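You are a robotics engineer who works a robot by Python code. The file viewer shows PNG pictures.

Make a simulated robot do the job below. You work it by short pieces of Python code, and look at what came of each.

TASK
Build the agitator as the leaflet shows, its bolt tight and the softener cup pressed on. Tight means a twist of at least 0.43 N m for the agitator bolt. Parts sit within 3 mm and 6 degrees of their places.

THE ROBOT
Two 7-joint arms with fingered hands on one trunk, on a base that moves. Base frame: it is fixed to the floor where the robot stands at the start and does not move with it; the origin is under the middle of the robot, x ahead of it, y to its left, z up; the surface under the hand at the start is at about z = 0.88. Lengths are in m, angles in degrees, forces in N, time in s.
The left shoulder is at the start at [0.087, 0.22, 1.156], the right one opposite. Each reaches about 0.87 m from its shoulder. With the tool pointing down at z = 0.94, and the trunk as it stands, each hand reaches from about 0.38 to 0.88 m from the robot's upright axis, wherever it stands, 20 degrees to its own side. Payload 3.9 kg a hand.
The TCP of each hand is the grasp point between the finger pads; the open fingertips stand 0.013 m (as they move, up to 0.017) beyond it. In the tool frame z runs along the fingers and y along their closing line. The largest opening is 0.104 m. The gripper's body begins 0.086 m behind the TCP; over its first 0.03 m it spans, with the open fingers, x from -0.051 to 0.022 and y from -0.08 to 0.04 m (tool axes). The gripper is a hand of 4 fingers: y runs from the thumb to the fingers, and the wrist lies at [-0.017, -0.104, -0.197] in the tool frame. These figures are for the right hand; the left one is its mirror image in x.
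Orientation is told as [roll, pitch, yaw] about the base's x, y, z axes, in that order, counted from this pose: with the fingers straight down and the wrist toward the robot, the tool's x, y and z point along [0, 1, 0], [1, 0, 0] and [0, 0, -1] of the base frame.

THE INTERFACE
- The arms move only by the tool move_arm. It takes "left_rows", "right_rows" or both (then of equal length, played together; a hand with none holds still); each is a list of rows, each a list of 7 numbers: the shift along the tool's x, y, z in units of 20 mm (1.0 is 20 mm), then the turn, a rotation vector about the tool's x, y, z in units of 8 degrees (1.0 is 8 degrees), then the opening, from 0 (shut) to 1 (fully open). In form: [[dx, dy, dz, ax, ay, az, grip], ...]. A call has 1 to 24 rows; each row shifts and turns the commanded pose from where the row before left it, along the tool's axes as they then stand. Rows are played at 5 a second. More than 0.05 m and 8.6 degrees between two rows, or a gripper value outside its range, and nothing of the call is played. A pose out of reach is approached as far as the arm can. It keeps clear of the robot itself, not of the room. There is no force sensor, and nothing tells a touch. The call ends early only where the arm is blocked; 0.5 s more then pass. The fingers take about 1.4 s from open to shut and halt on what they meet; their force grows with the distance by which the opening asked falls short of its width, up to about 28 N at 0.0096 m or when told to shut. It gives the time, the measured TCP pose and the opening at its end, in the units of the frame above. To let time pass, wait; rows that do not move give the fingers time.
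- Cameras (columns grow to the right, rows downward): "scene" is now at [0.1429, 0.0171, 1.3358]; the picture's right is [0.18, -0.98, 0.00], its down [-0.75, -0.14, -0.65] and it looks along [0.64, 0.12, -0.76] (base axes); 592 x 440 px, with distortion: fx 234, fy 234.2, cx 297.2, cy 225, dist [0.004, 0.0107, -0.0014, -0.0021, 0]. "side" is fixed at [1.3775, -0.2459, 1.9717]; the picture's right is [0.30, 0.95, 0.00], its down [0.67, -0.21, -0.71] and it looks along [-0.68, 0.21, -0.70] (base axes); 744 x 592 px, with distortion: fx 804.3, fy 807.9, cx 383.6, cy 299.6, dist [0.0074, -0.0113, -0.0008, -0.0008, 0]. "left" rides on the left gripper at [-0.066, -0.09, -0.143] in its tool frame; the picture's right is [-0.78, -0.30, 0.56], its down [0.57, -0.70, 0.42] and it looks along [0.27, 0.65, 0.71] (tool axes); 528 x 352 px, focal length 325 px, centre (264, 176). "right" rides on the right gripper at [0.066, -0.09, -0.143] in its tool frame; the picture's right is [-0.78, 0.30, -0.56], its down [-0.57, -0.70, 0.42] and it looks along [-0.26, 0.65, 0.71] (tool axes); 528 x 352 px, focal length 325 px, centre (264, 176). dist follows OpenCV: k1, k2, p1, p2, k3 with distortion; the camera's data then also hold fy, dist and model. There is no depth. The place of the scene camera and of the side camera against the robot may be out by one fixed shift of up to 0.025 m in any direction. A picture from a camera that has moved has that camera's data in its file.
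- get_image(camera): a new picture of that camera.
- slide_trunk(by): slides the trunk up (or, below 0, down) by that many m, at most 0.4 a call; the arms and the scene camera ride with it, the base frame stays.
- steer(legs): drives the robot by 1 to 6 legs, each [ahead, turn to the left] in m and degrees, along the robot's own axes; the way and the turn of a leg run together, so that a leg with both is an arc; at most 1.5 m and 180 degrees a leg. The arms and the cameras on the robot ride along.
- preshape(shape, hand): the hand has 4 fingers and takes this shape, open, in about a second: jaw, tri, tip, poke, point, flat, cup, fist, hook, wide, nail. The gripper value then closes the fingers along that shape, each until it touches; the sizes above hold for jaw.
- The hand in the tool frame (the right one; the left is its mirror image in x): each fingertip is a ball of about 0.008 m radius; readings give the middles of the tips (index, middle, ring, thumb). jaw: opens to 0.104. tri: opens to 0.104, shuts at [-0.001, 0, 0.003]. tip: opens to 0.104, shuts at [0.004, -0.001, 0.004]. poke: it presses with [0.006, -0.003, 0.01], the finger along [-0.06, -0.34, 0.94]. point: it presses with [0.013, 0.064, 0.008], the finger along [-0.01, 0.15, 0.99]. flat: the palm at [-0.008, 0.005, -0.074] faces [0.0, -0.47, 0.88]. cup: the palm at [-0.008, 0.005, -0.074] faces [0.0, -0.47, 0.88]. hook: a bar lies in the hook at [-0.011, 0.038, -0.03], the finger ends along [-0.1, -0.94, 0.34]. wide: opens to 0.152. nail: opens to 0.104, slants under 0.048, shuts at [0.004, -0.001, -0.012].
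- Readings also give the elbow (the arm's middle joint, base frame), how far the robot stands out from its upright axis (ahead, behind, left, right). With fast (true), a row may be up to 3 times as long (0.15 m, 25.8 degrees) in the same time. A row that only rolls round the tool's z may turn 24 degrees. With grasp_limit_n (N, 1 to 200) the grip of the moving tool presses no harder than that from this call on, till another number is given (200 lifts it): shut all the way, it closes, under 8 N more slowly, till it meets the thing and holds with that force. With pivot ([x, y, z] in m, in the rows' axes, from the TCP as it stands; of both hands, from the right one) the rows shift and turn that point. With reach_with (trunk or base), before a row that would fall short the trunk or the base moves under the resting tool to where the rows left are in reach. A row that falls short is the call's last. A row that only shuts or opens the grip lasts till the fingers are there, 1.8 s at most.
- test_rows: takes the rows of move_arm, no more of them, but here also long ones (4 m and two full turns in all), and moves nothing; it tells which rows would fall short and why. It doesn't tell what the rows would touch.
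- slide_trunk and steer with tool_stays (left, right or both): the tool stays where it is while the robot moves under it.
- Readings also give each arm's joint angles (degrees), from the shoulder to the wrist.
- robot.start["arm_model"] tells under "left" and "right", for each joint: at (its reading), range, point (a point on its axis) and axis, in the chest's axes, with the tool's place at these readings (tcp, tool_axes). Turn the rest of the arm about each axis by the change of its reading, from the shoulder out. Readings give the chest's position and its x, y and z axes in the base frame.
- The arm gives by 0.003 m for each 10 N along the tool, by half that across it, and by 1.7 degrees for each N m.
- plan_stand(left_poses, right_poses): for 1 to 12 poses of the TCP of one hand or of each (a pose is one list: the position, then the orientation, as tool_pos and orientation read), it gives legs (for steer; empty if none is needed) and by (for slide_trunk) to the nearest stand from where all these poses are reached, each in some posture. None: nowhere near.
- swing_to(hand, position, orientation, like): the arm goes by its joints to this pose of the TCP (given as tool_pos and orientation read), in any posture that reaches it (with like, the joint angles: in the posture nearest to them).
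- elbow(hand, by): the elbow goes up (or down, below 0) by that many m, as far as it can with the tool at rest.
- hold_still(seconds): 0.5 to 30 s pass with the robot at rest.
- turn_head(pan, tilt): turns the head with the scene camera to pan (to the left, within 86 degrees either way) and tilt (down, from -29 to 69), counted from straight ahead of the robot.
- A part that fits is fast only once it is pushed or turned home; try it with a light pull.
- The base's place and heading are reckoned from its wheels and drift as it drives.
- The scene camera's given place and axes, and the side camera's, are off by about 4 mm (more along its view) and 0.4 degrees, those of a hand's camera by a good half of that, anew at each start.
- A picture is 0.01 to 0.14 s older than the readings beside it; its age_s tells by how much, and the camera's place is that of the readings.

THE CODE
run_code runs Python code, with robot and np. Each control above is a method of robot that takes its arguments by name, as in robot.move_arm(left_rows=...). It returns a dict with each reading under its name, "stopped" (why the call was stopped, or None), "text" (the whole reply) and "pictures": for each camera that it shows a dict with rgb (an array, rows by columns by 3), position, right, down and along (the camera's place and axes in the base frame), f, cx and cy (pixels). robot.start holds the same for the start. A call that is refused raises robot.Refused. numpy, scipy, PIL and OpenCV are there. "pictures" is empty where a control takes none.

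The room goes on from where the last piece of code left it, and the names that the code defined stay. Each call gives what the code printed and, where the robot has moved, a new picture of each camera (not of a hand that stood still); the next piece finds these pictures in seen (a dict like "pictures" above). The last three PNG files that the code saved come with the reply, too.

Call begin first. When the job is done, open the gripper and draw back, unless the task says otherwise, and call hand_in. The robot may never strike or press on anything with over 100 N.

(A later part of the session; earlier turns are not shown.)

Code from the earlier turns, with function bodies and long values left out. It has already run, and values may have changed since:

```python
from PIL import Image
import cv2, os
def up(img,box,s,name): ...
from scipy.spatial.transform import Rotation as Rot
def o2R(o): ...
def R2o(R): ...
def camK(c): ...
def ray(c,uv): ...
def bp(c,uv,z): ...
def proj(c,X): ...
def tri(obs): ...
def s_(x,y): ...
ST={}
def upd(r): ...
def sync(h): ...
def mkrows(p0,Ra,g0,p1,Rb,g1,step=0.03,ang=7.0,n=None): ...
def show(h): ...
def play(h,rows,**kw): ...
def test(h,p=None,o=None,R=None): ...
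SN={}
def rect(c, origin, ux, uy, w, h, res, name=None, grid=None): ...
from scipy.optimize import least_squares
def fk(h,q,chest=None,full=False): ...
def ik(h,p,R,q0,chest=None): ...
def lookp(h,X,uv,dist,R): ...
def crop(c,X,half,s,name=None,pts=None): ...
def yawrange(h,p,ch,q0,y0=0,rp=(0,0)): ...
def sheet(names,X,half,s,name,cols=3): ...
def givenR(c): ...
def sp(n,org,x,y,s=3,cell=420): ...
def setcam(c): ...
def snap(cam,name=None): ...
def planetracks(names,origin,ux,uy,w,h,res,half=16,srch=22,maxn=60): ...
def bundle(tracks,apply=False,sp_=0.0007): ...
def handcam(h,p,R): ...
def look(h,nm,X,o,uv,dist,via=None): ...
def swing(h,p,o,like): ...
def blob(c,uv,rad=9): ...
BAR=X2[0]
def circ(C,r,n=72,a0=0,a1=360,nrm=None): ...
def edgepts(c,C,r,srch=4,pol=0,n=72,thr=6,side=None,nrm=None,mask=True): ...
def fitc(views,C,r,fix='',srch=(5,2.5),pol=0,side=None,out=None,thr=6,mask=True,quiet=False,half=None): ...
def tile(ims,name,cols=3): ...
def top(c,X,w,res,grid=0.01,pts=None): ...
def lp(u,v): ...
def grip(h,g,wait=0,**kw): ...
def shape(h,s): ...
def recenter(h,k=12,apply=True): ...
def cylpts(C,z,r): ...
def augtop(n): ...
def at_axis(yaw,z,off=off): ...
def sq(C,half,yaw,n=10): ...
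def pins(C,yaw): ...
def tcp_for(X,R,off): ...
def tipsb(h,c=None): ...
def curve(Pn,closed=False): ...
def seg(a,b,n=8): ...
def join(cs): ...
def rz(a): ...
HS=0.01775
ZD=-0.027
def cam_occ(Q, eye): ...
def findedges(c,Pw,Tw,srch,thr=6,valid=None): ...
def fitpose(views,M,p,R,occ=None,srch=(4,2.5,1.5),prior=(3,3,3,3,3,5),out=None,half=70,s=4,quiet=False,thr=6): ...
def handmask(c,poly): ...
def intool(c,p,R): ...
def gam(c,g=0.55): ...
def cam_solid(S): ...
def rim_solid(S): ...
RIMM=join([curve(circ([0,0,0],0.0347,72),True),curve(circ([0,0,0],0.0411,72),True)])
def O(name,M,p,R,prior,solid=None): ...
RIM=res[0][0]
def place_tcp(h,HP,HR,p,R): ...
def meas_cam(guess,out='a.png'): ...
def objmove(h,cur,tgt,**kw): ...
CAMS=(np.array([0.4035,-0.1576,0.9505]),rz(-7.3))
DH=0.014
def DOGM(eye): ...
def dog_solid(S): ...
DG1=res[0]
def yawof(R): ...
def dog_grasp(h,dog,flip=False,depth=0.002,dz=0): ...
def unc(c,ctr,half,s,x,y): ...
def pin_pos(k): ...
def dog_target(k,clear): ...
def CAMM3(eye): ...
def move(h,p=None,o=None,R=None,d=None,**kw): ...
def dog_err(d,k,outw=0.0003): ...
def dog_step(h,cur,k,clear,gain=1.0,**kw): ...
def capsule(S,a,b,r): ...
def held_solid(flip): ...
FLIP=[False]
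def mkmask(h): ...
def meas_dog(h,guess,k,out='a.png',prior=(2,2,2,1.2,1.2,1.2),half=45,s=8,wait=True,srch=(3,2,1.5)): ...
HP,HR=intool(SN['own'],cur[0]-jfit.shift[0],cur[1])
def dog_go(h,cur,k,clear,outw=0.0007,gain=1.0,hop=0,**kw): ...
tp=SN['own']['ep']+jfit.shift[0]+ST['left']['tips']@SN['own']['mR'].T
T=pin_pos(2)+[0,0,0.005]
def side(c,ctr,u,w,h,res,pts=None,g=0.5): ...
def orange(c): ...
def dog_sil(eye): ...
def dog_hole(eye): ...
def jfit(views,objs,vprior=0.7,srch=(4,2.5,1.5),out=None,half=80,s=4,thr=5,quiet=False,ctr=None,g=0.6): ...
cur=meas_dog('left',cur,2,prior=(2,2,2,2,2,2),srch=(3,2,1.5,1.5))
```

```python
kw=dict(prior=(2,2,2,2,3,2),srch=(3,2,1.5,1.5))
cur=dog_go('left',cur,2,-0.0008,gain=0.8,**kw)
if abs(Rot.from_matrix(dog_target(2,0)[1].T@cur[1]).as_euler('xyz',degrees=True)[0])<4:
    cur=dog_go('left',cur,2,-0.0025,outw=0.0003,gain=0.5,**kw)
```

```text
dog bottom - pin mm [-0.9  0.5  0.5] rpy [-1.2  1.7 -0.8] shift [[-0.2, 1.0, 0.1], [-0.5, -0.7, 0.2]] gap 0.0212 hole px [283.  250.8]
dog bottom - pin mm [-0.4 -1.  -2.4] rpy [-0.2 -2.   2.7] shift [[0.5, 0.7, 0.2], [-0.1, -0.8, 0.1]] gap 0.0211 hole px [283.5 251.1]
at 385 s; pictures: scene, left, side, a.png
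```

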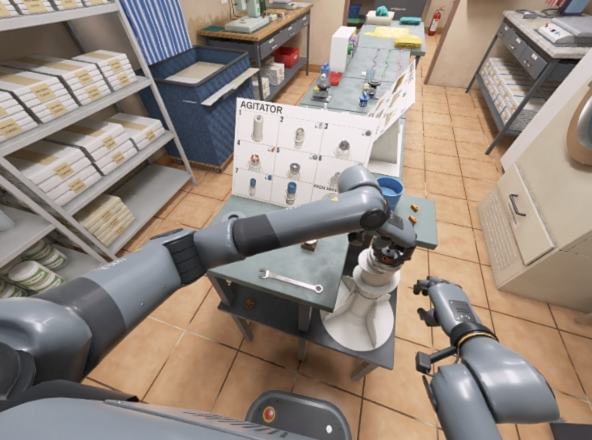

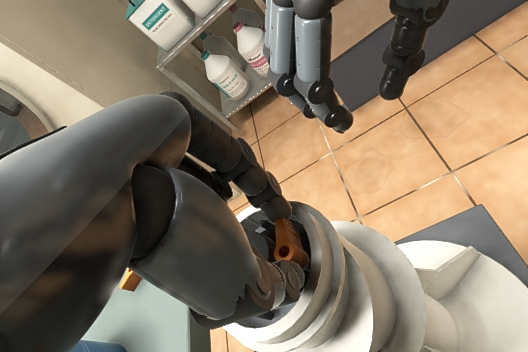

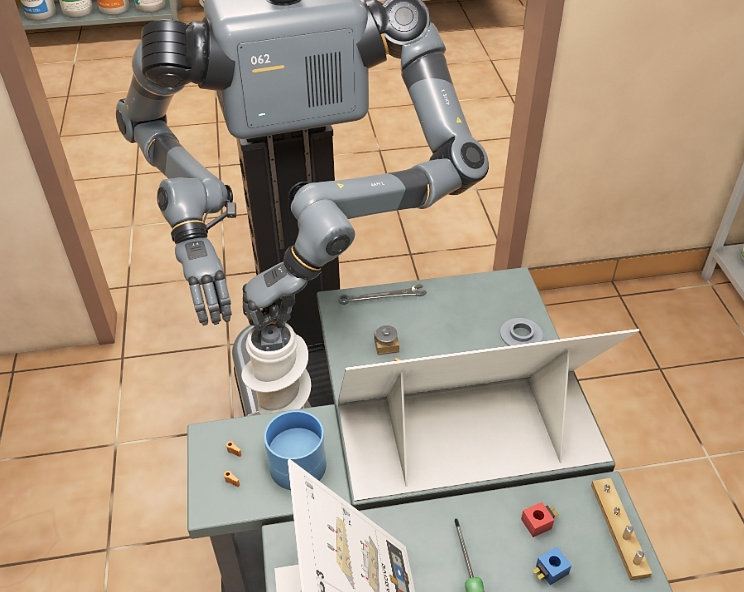

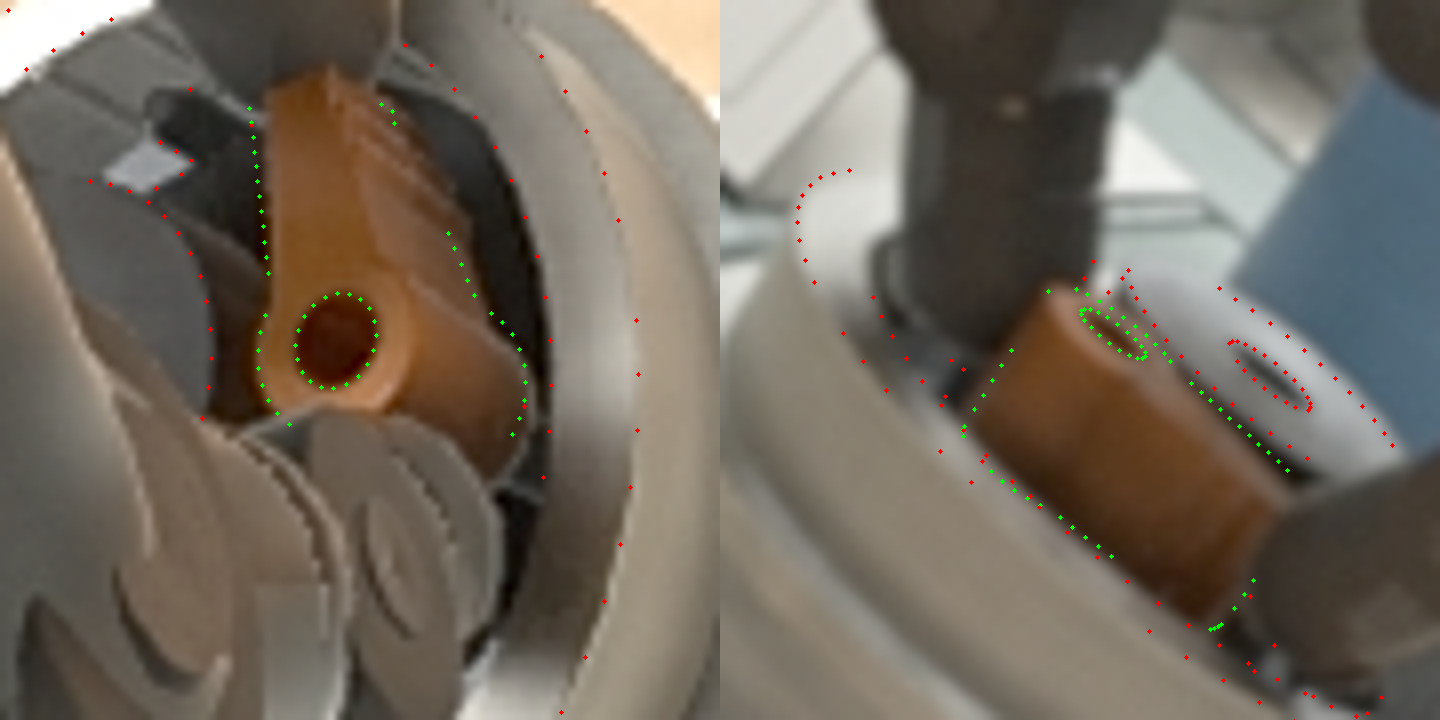

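```python
move('left',d=[0,0,-0.002],n=3,learn=False)
cur=meas_dog('left',(cur[0]-[0,0,0.002],cur[1]),2,out='b.png',**kw)
grip('left',0.36,2)
snap('left','own');snap('right','obs')
tile([crop(gam(SN[n],0.6),pin_pos(2),55,6) for n in('own','obs')],'a.png')
```

```text
dog bottom - pin mm [-1.1 -0.1 -2.7] rpy [ 0.3 -2.   2.9] shift [[0.4, 0.2, 0.4], [-0.1, -0.9, 0.1]] gap 0.019 hole px [284.8 251.6]
at 388 s; pictures: scene, left, side, b.png, a.png
```

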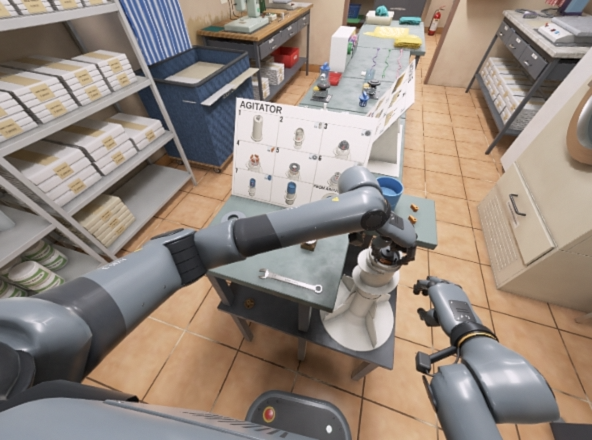

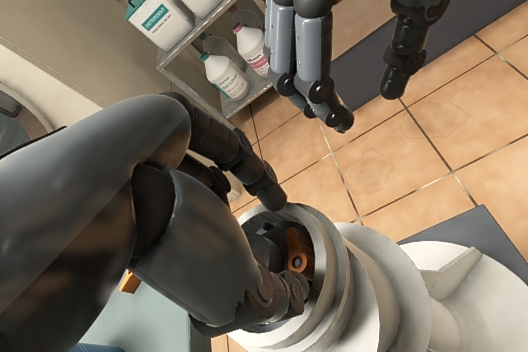

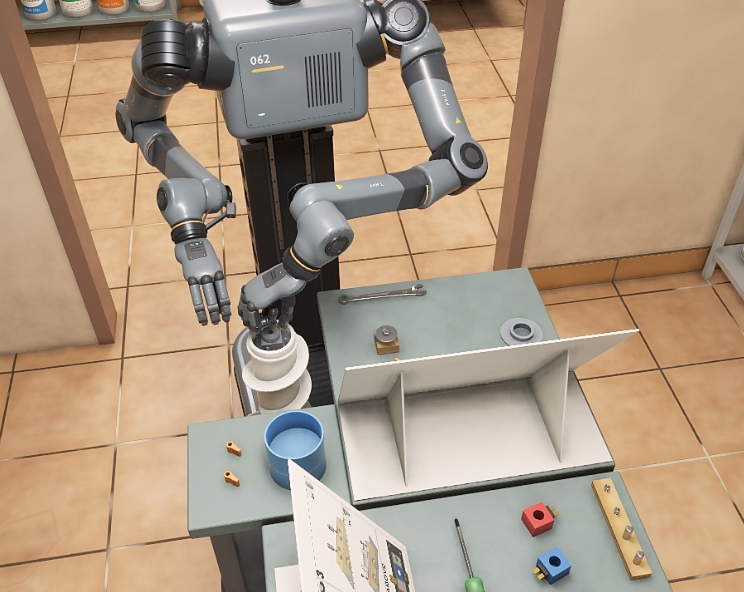

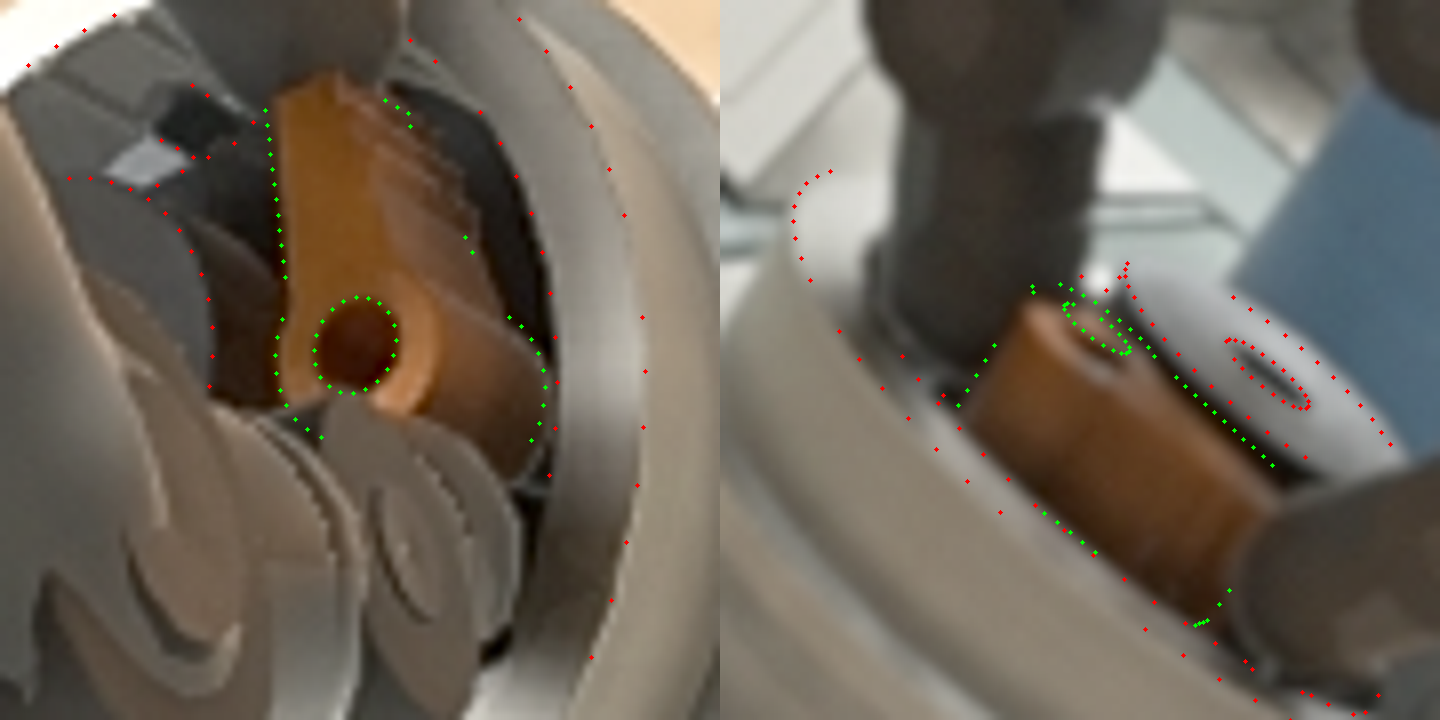

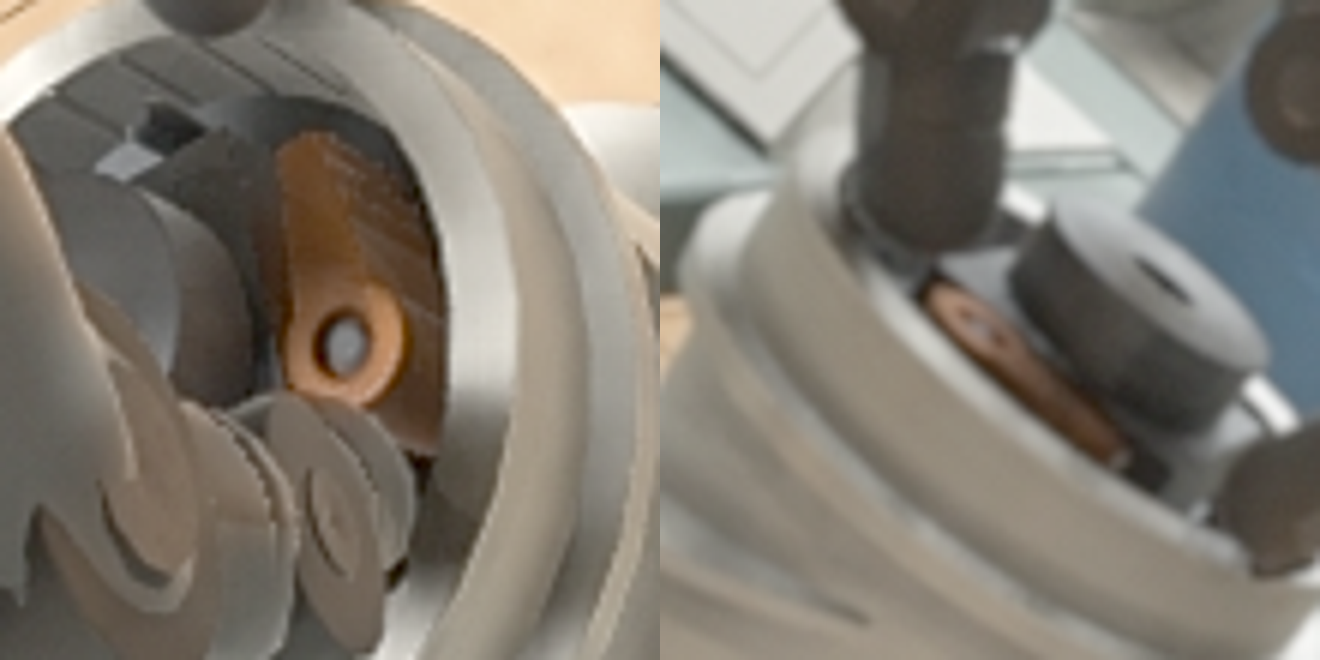

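```python
move('left',d=[0,0,0.04],step=0.01)
move('right',[0.33,-0.32,1.0],o=[0,-10,20])
def inspect(h,yaws,ks,guess=None,name='a.png',uv=None,dist=0.2):
    ns=[]
    for i,y in enumerate(yaws):
        R=o2R([0,0,y]);p=lookp(h,[BAR[0],BAR[1],0.94],uv or ((410,230) if h=='left' else (117,230)),dist,R);move(h,p,R=R);robot.hold_still(seconds=0.5);snap(h,'ins%d'%i);ns.append('ins%d'%i)
    objs=[O('top%d'%k,DOGTOP,pin_pos(k)+[0,0,-0.001],dog_target(k,0)[1],[1,1,2,1,1,8],dog_solid) for k in ks]+[O('cam',CAMM3,CAMS[0],CAMS[1],[.1,.1,.1,.1,.1,.5],cam_solid),O('rim',RIMM,RIM,np.eye(3),[.5,.5,.2,.05,.05,.05],rim_solid)]
    res=jfit(ns,objs,out=name,ctr=RIM,half=80,s=5,srch=(4,2.5,1.5,1.5),quiet=True)
    for k,d in zip(ks,res): print('dog',k,'top - pin top mm',((d[0]-pin_pos(k))*1000).round(1),'rpy vs nominal',Rot.from_matrix(dog_target(k,0)[1].T@d[1]).as_euler('xyz',degrees=True).round(1))
    print('cam',res[-2][0],yawof(res[-2][1]),'rim',res[-1][0],jfit.shift.round(4).tolist())
    tile([top(c,pin_pos(0)*[0,0,1]+[CAMS[0][0],CAMS[0][1],-0.001],0.09,0.00013,grid=None,pts=np.vstack([dog_target(k,0)[0]+DOGTOP[0]@dog_target(k,0)[1].T for k in range(4)])) for c in jfit.cams],'b.png')
    return res
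DOGTOP=join([curve(circ([0,0,0],0.0061,24,50,320)),seg([0.0047,0.004,0],[0.0206,0.002,0],12),seg([0.0047,-0.004,0],[0.0115,-0.0032,0],5),seg([0.0206,-0.002,0],[0.0206,0.002,0],4)])
res=inspect('left',[-90,-20],[2])
```

```text
dog 2 top - pin top mm [ 0.2 -0.  -0.1] rpy vs nominal [-0.1 -0.   2.3]
cam [ 0.4035 -0.1576  0.9506] -7.439767939048284 rim [ 0.4027 -0.1572  0.9386] [[0.0005, -0.0009, 0.0002], [0.0004, -0.0004, -0.0006]]
at 396 s; pictures: scene, right, left, side, a.png, b.png
```

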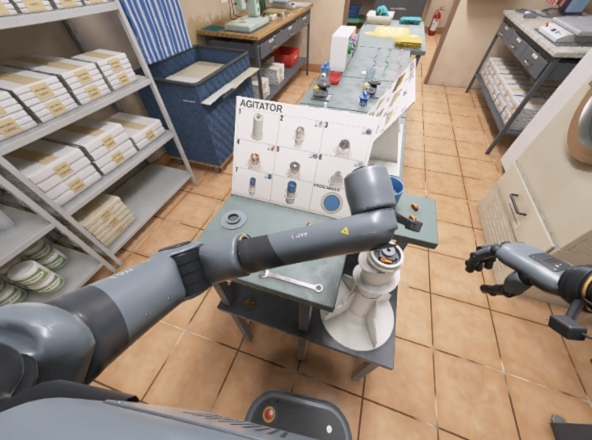

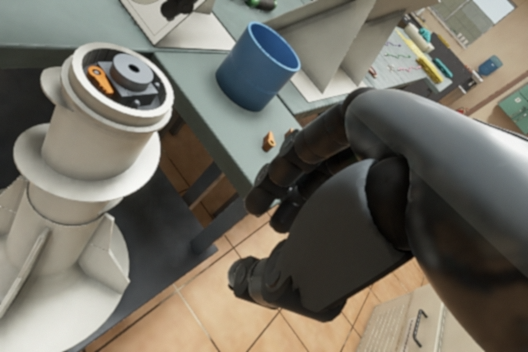

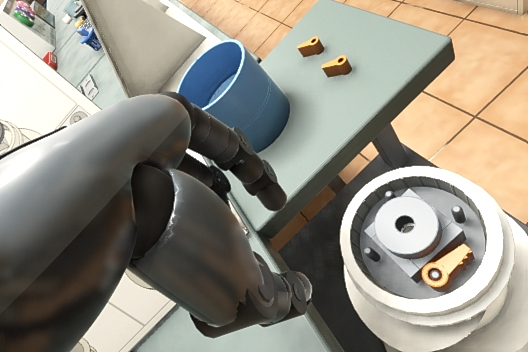

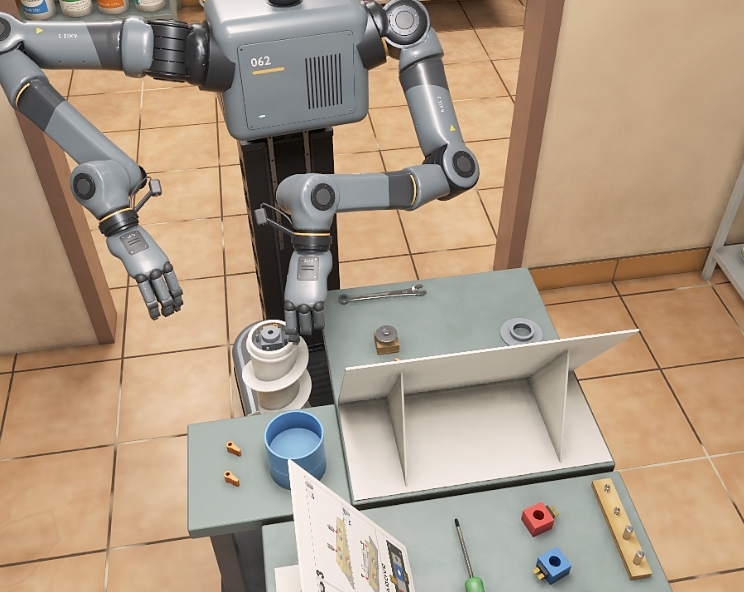

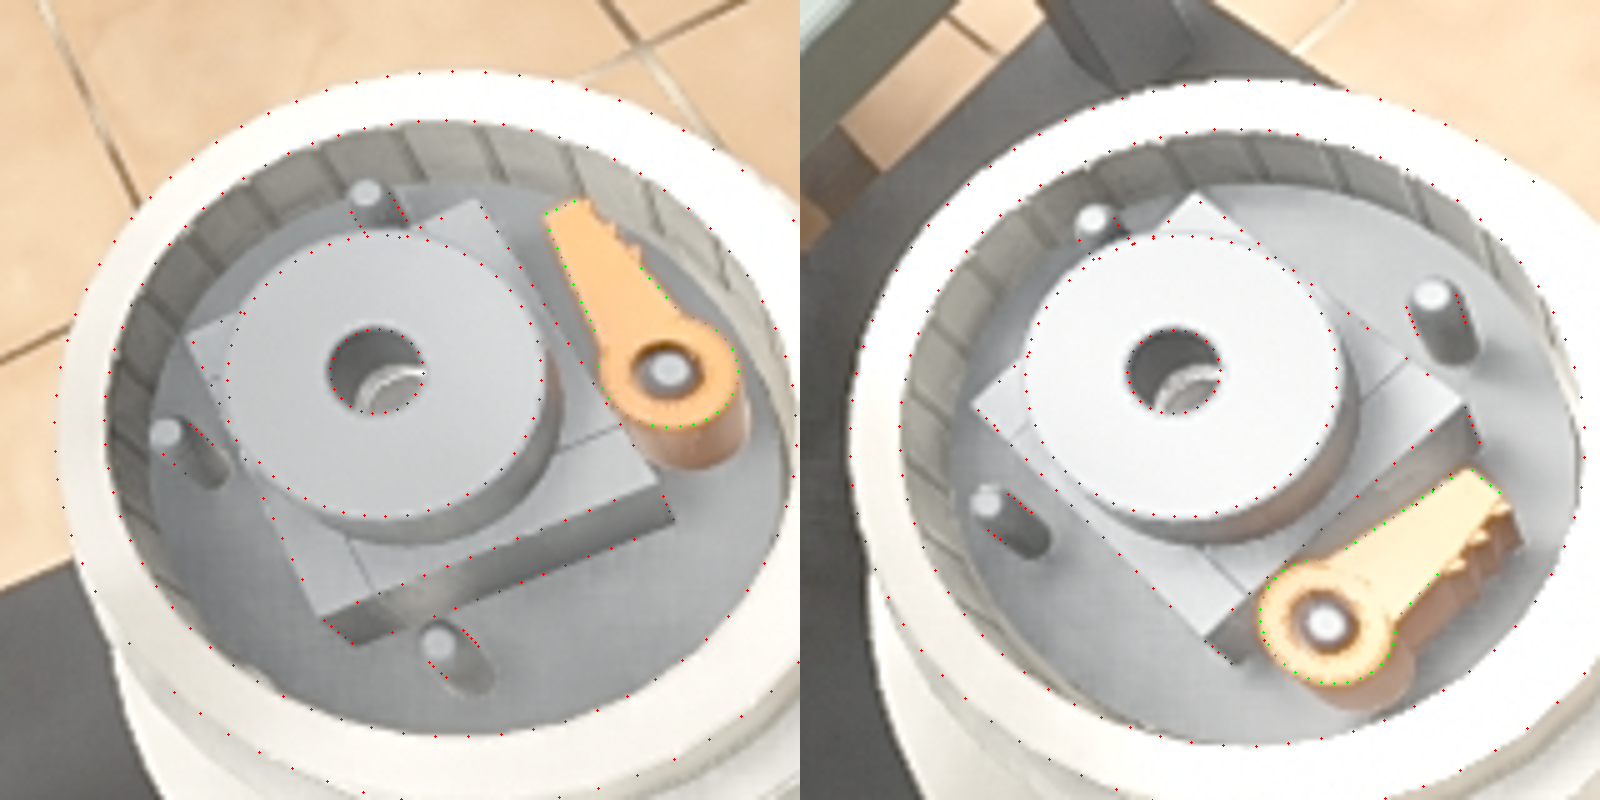

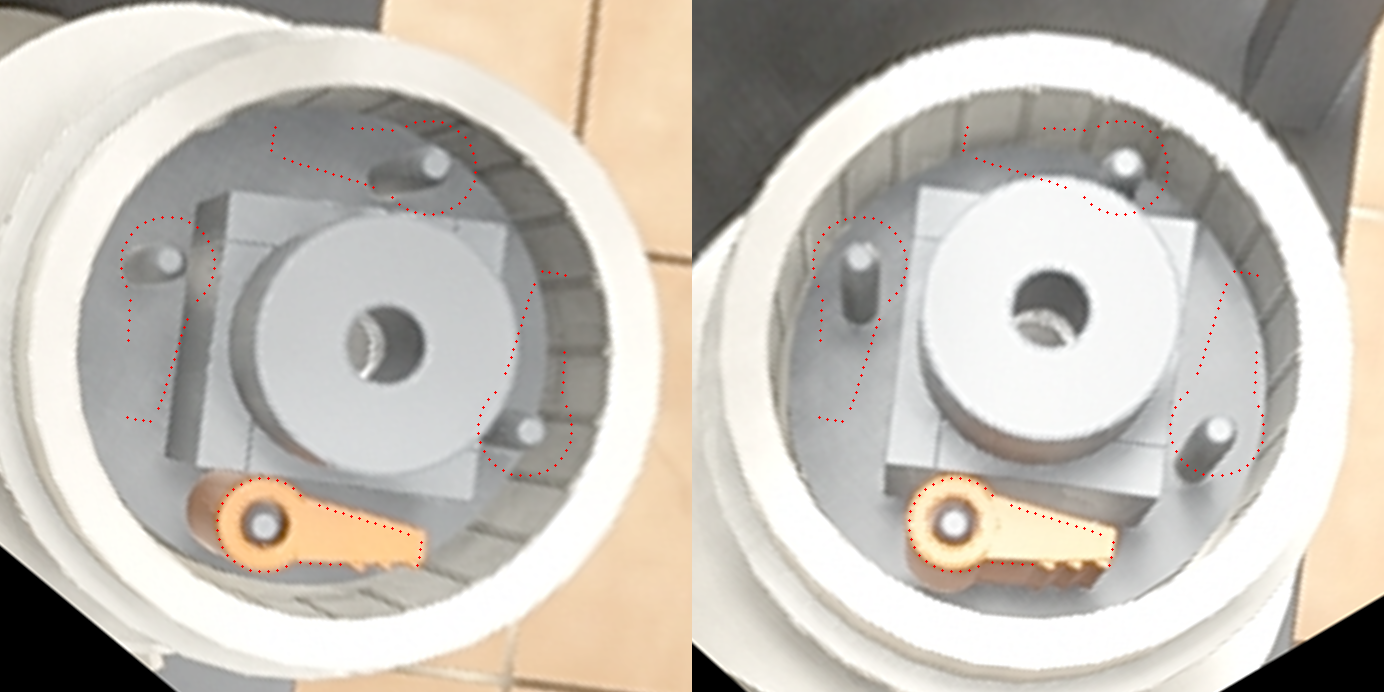

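```python
RIM=res[-1][0];cams=list(jfit.cams);dg=res[0]
def footfit(cs,topc,r,z0,name=None):
    return fitc([dict(orange(SN[c] if isinstance(c,str) else c)) for c in cs],[topc[0],topc[1],z0],r,fix='xyr',side='near',srch=(3,2),mask=False,out=name)
for n in('E1','E2','E3'): fitc([SN[n]],[DG1[0][0],DG1[0][1],0.883],0.0061,fix='xyr',side='near',srch=(3,2),mask=False)
ims=[]
for n in('E3','E1'):
    ims.append(crop(SN[n],DG1[0]-[0,0,0.008],30,12,pts=np.vstack([circ(DG1[0],0.0061),circ(DG1[0]-[0,0,0.014],0.0061,20),circ(DG1[0]-[0,0,0.0155],0.0061,50)])))
for c in cams:
    ims.append(crop(c,dg[0]-[0,0,0.008],30,12,pts=np.vstack([circ(dg[0],0.0061),circ(dg[0]-[0,0,0.014],0.0061,20),circ(dg[0]-[0,0,0.0155],0.0061,50),sq(CAMS[0]+[0,0,ZD],HS,-7.3,30)])))
tile(ims,'a.png',2)
```

```text
circle [0.3657 0.0787 0.8838 0.0061] n 37 med 0.2
circle [0.3657 0.0787 0.8822 0.0061] n 38 med 0.05
circle [0.3657 0.0787 0.8811 0.0061] n 39 med 0.25
at 396 s; pictures: a.png
```

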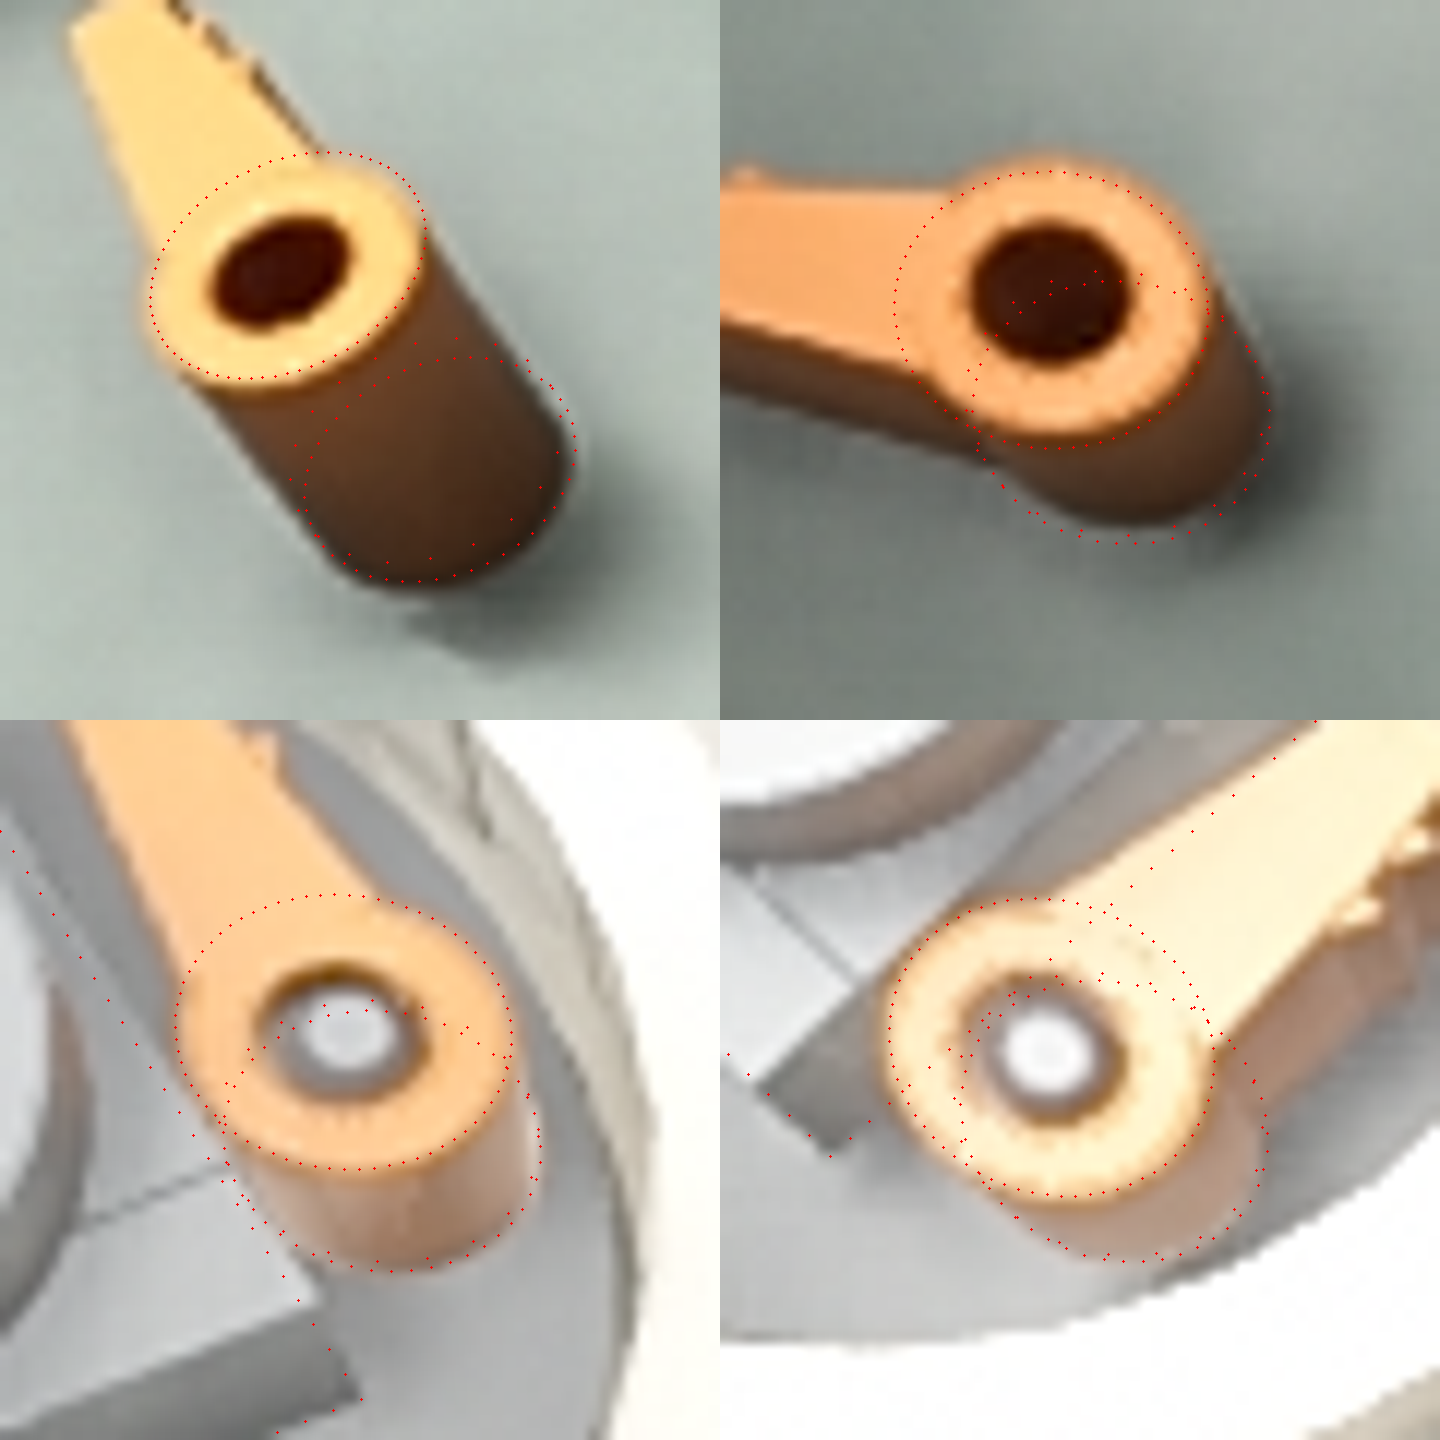

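```python
DH=0.0153
def find_dog(views,hole,yaw,out='a.png',z=0.8973):
    # locate by orange blob near the guess, then fit
    c=SN[views[0]];x=fitc([gam(SN[v],0.7) for v in views],[hole[0],hole[1],z],0.0031,fix='zr',pol=1,srch=(6,3),mask=False,quiet=True)
    res=jfit(views,[O('dog',DOGM,x[:3],rz(yaw),[2,2,0.3,.1,.1,10],dog_solid),O('top',DOGTOP,x[:3],rz(yaw),[2,2,0.3,.1,.1,10])],vprior=0.4,srch=(4,2.5,1.5,1.5),out=out,half=45,s=6,g=0.8)
    return res
move('left',[0.42,0.05,1.02],o=[0,0,0])
D2=np.array([0.496,0.056,0.897])
look('left','E4',D2,[0,0,-50],(420,240),0.21)
look('left','E5',D2,[0,0,35],(420,240),0.21)
r2=find_dog(['E4','E5'],[0.5015,0.059],-150)
```

```text
E4 tcp [0.5548 0.0819 0.9512] cam [0.4507 0.1082 1.0953] every row is in reach
left fingertips at
E5 tcp [0.4754 0.1169 0.9512] cam [0.44   0.0154 1.0953] every row is in reach
left fingertips at
dog [0.4993 0.0579 0.8975] rpy [   0.    -0.  -148.7] n [75, 20, 85, 20]
top [0.4992 0.0578 0.8974] rpy [   0.     0.  -148.7] n [45, 45]
view shifts [[0.2, 0.6, -0.2], [-0.2, -0.6, -0.3]]
at 404 s; pictures: scene, left, side, a.png
```

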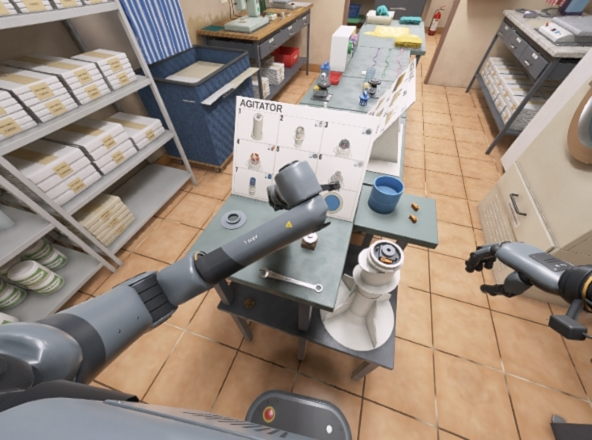

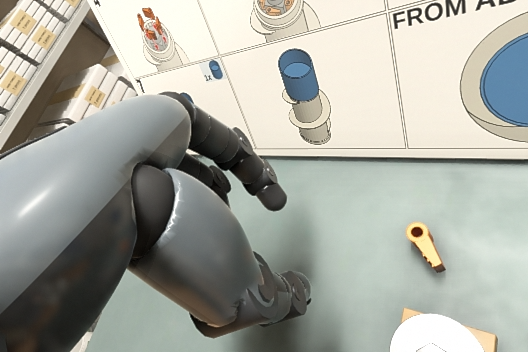

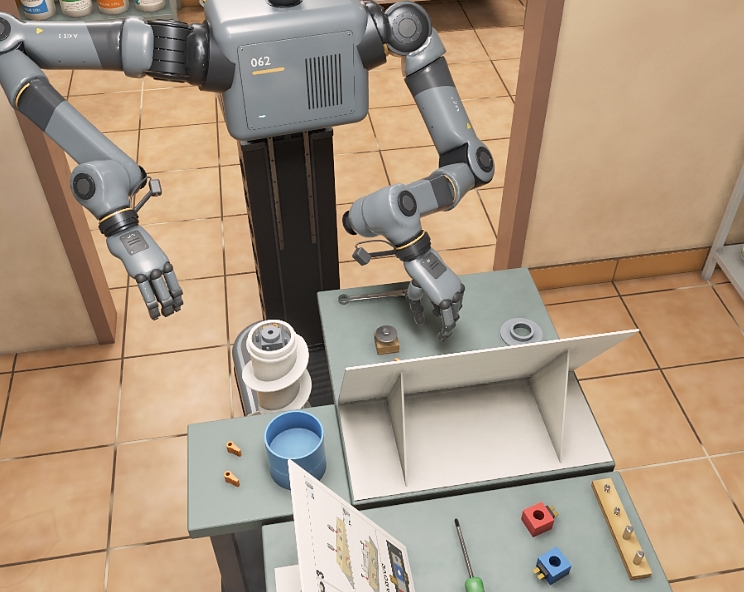

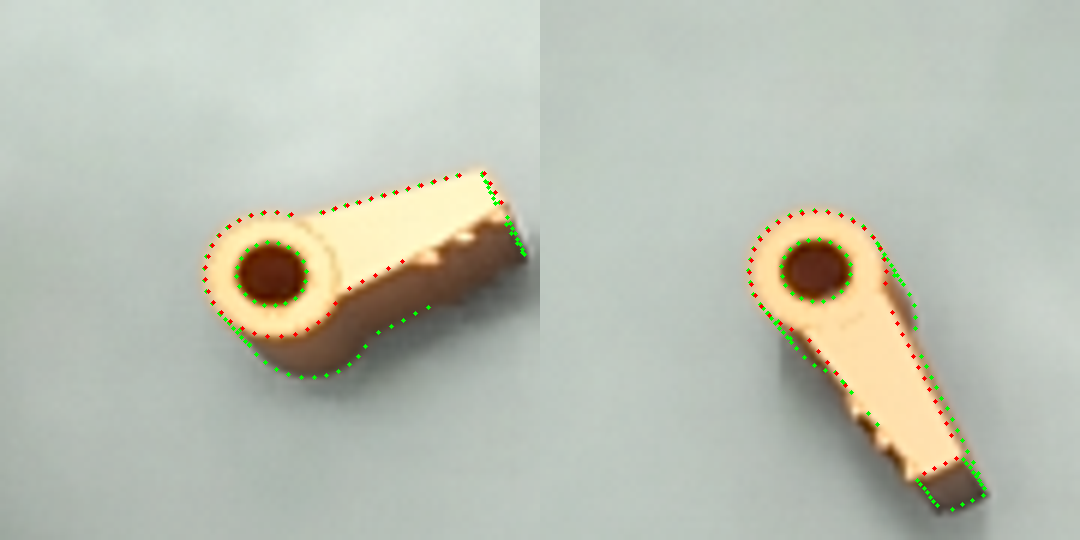

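```python
def pick_dog(h,dog,flip,depth=0.0015,go=True):
    FLIP[0]=flip
    p,R=dog_grasp(h,dog,flip,depth); print('grasp',p,R2o(R))
    grip(h,0.335)
    move(h,p+[0,0,0.045],R=R,step=0.02)
    move(h,p+[0,0,0.022],R=R,step=0.008)
    move(h,p+[0,0,0.011],R=R,step=0.004);robot.hold_still(seconds=0.5)
    c=handmask(snap(h,'pk0'),mkmask(h))
    jfit(['pk0'],[O('dog',DOGM,dog[0],dog[1],[.1,.1,.1,.1,.1,1],dog_solid)],vprior=1.0,srch=(4,2.5,1.5),out='a.png',half=60,s=6,g=0.7)
    e=c['ep']+jfit.shift[0]-(p+[0,0,0.011]);print('hand error mm',e*1000,ST[h]['tips'][[0,3]])
    return p,R,e
def pick_dog2(h,dog,p,R,e):
    global HP,HR
    move(h,d=[-e[0],-e[1],-0.011-e[2]*0.7],n=5,learn=False);robot.hold_still(seconds=0.5)
    c=handmask(snap(h,'pk1'),mkmask(h))
    grip(h,0.15,2,grasp_limit_n=4);print(ST[h]['gap'])
    c=handmask(snap(h,'pk2'),mkmask(h))
    move(h,d=[0,0,0.024],step=0.006);robot.hold_still(seconds=2);upd(robot.hold_still(seconds=0.5));print(ST[h]['gap'])
    c=handmask(snap(h,'pk3'),mkmask(h))
    res=jfit(['pk3'],[O('dog',DOGM,dog[0]+[0,0,0.024],dog[1],[1.5,1.5,0.7,4,4,4],held_solid(FLIP[0]))],vprior=0.01,srch=(4,2.5,1.5,1.5),out='a.png',half=50,s=7,g=0.7)
    HP,HR=intool(c,*res[0]);print('HP',HP)
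    tile([crop(gam(SN[n],0.7),(280,240) if h=='left' else (247,240),50,5) for n in('pk1','pk2','pk3')],'b.png')
DG2=r2[1]
pk=pick_dog('left',DG2,True)
```

```text
grasp [0.4903 0.0573 0.8975] [ 0.     -2.     42.5963]
dog [0.4992 0.0578 0.8974] rpy [  -0.     0.  -148.3] n [55, 20]
view shifts [[-0.2, -0.2, -0.5]]
hand error mm [-0.7252  0.2035 -1.7947] [[-0.0096  0.024   0.0041]
 [-0.0002 -0.0262  0.0036]]
at 408 s; pictures: scene, left, side, a.png
```

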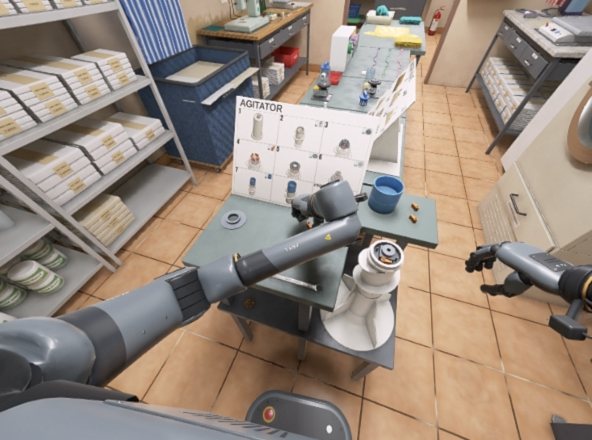

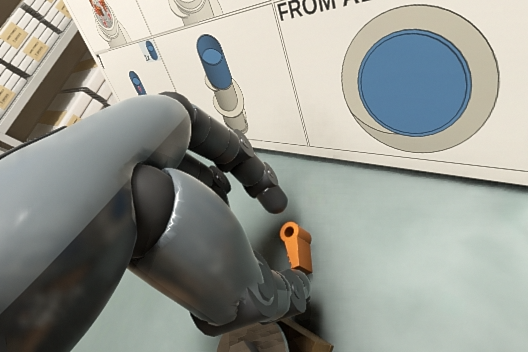

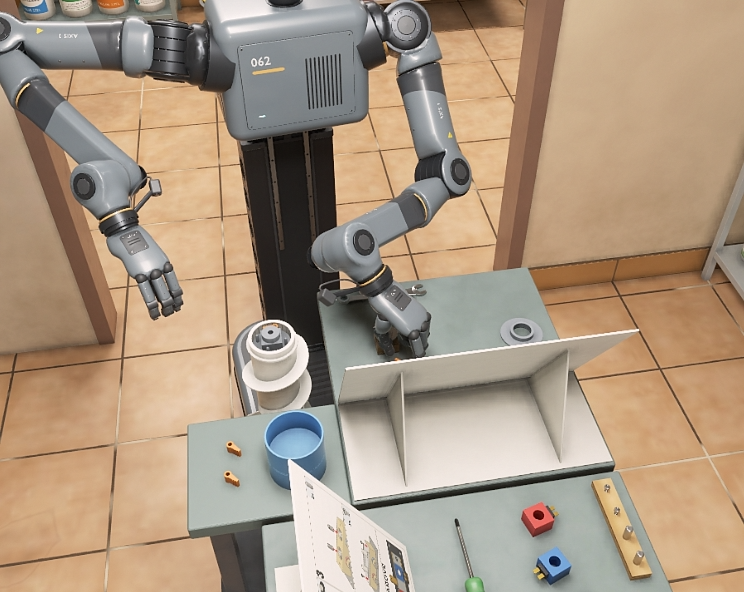

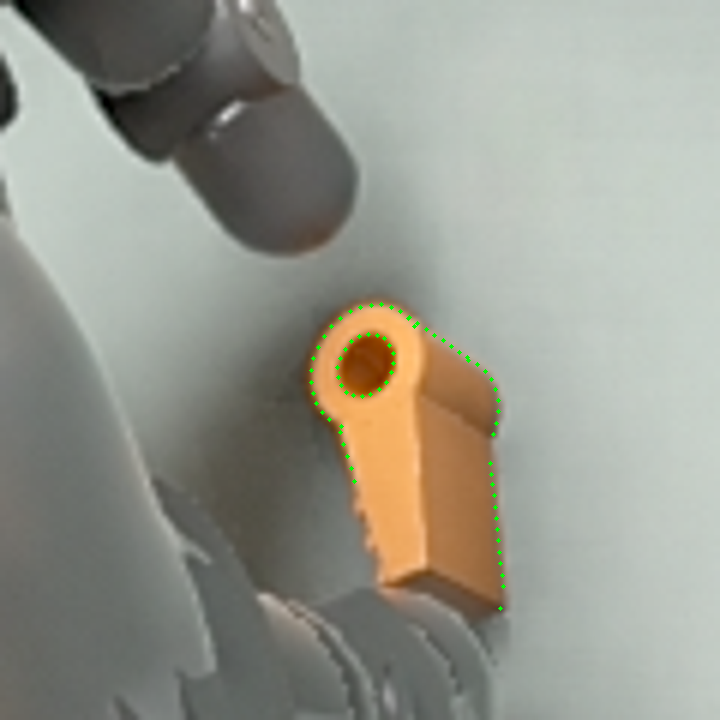

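```python
pick_dog2('left',DG2,*pk)
```

```text
0.0217
0.0222
dog [0.5007 0.0581 0.9214] rpy [   0.    -1.2 -145. ] n [40, 20]
view shifts [[-0.0, -0.0, 0.0]]
HP [-0.0055  0.0076  0.0011]
at 415 s; pictures: scene, left, side, a.png, b.png
```

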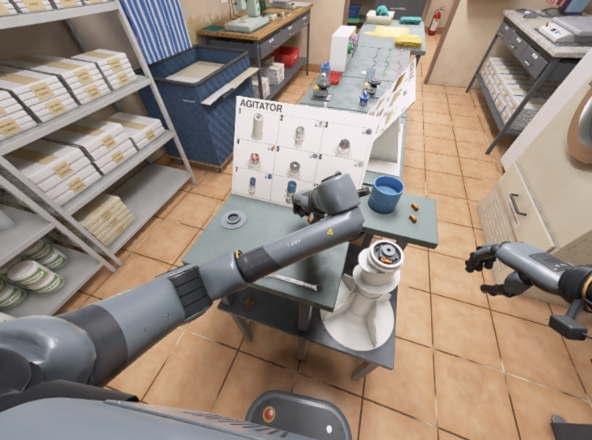

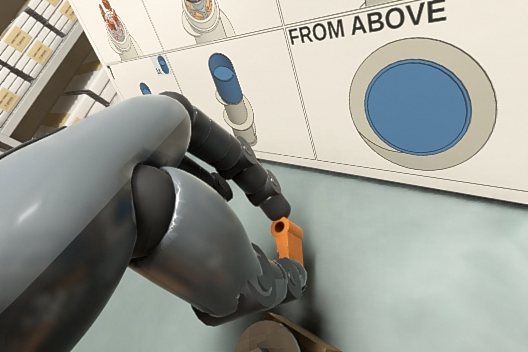

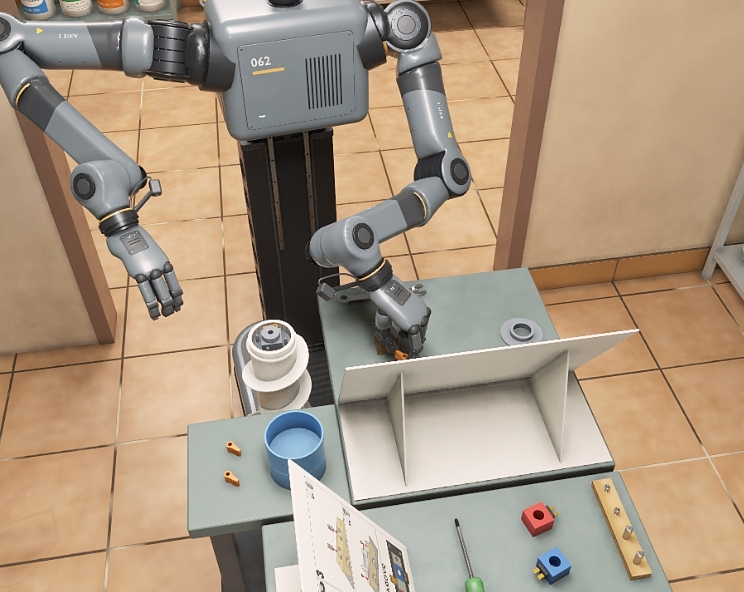

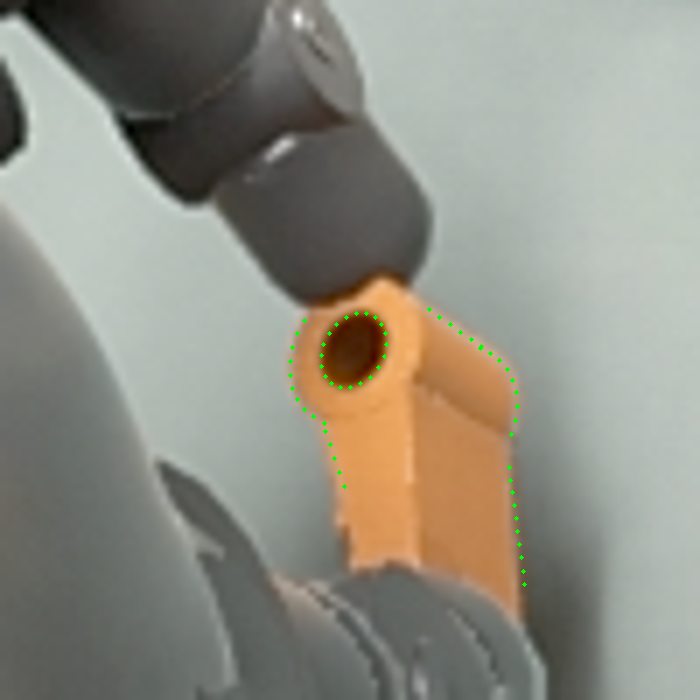

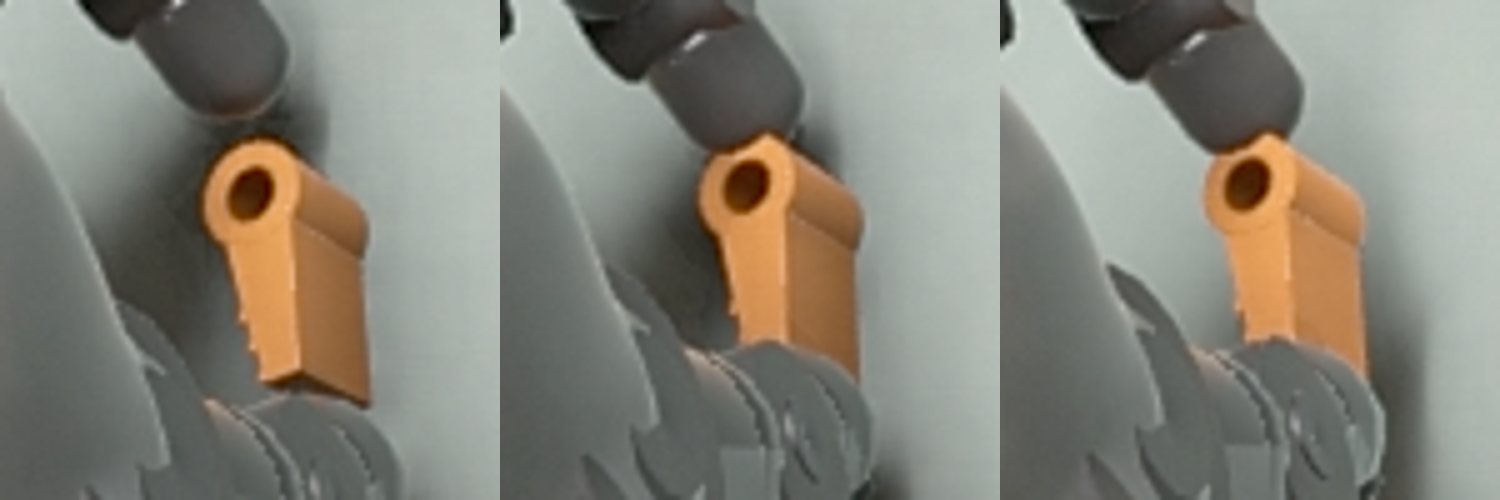

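```python
K=1
move('left',d=[0,0,0.075],step=0.02)
p,R=place_tcp('left',HP,HR,*dog_target(K,0.03));print(p,R2o(R))
move('left',p,R=R,step=0.02,quiet=False)
move('right',[0.42,-0.34,1.02],o=[0,-10,60])
T=pin_pos(K)+[0,0,0.005]
look('right','I2',T,[0,-10,70],(150,100),0.26)
def outv(k): a=np.radians(yawof(CAMS[1])+90*k); return np.array([np.cos(a),np.sin(a),0])
def meas_dog(h,guess,k,out='a.png',prior=(2,2,2,2,2,2),half=45,s=8,wait=True,srch=(3,2,1.5,1.5)):
    if wait: upd(robot.hold_still(seconds=0.5))
    oh='right' if h=='left' else 'left'
    c=handmask(snap(h,'own'),mkmask(h));snap(oh,'obs')
    res=jfit(['own','obs'],[O('dog',DOGM,guess[0],c['mR']@HR,prior,held_solid(FLIP[0])),O('cam',CAMM3,CAMS[0],CAMS[1],[.05,.05,.05,.05,.05,.05],cam_solid),O('rim',RIMM,RIM,np.eye(3),[.3,.3,.1,.05,.05,.05],rim_solid)],out=out,ctr=pin_pos(k)+[0,0,0.008],half=half,s=s,srch=srch,quiet=True,g=0.7)
    d=res[0];b=d[0]+d[1]@[0,0,-DH];e=rz(yawof(CAMS[1])+90*k).T@(b-pin_pos(k))*1000
    print('foot-pin (out,along,up) mm',e.round(1),'rpy',Rot.from_matrix(dog_target(k,0)[1].T@d[1]).as_euler('xyz',degrees=True).round(1),'shift',(jfit.shift*1000).round(1).tolist(),'gap',ST[h]['gap'],'hole px',proj(jfit.cams[0],d[0]).round(1))
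    return d
tgt=dog_target(K,0.009);tgt=(tgt[0]+outv(K)*0.0007,tgt[1])
p,R=place_tcp('left',HP,HR,*tgt);move('left',p,R=R,step=0.005)
cur=meas_dog('left',tgt,K,prior=(2,2,2,3,3,3),srch=(4,3,2,1.5))
```

```text
[ 0.4068 -0.1285  0.9852] [ 0.1262 -3.3699 -2.6159]
left p [ 0.4059 -0.1273  0.9827] o [ 0.2 -3.5 -2.9] gap 0.0221 q [51.8, 12.8, -66.4, 103.2, 12.8, -97.1, 79.5] elb [0.2155, 0.2228, 1.0795] t 419.1
   err mm [-0.9  1.2 -2.5] deg [ 0.1 -0.1 -0.3]
I2 tcp [ 0.4769 -0.2511  0.9818] cam [ 0.3774 -0.3353  1.1051] right hand would fall short: row 1, 2, 4
foot-pin (out,along,up) mm [0.6 1.2 9.7] rpy [ 1.1 -1.   0.1] shift [[0.5, -0.5, -0.0], [-1.2, 0.5, 0.7]] gap 0.0222 hole px [277.7 226.9]
at 423 s; pictures: scene, right, left, side, a.png
```

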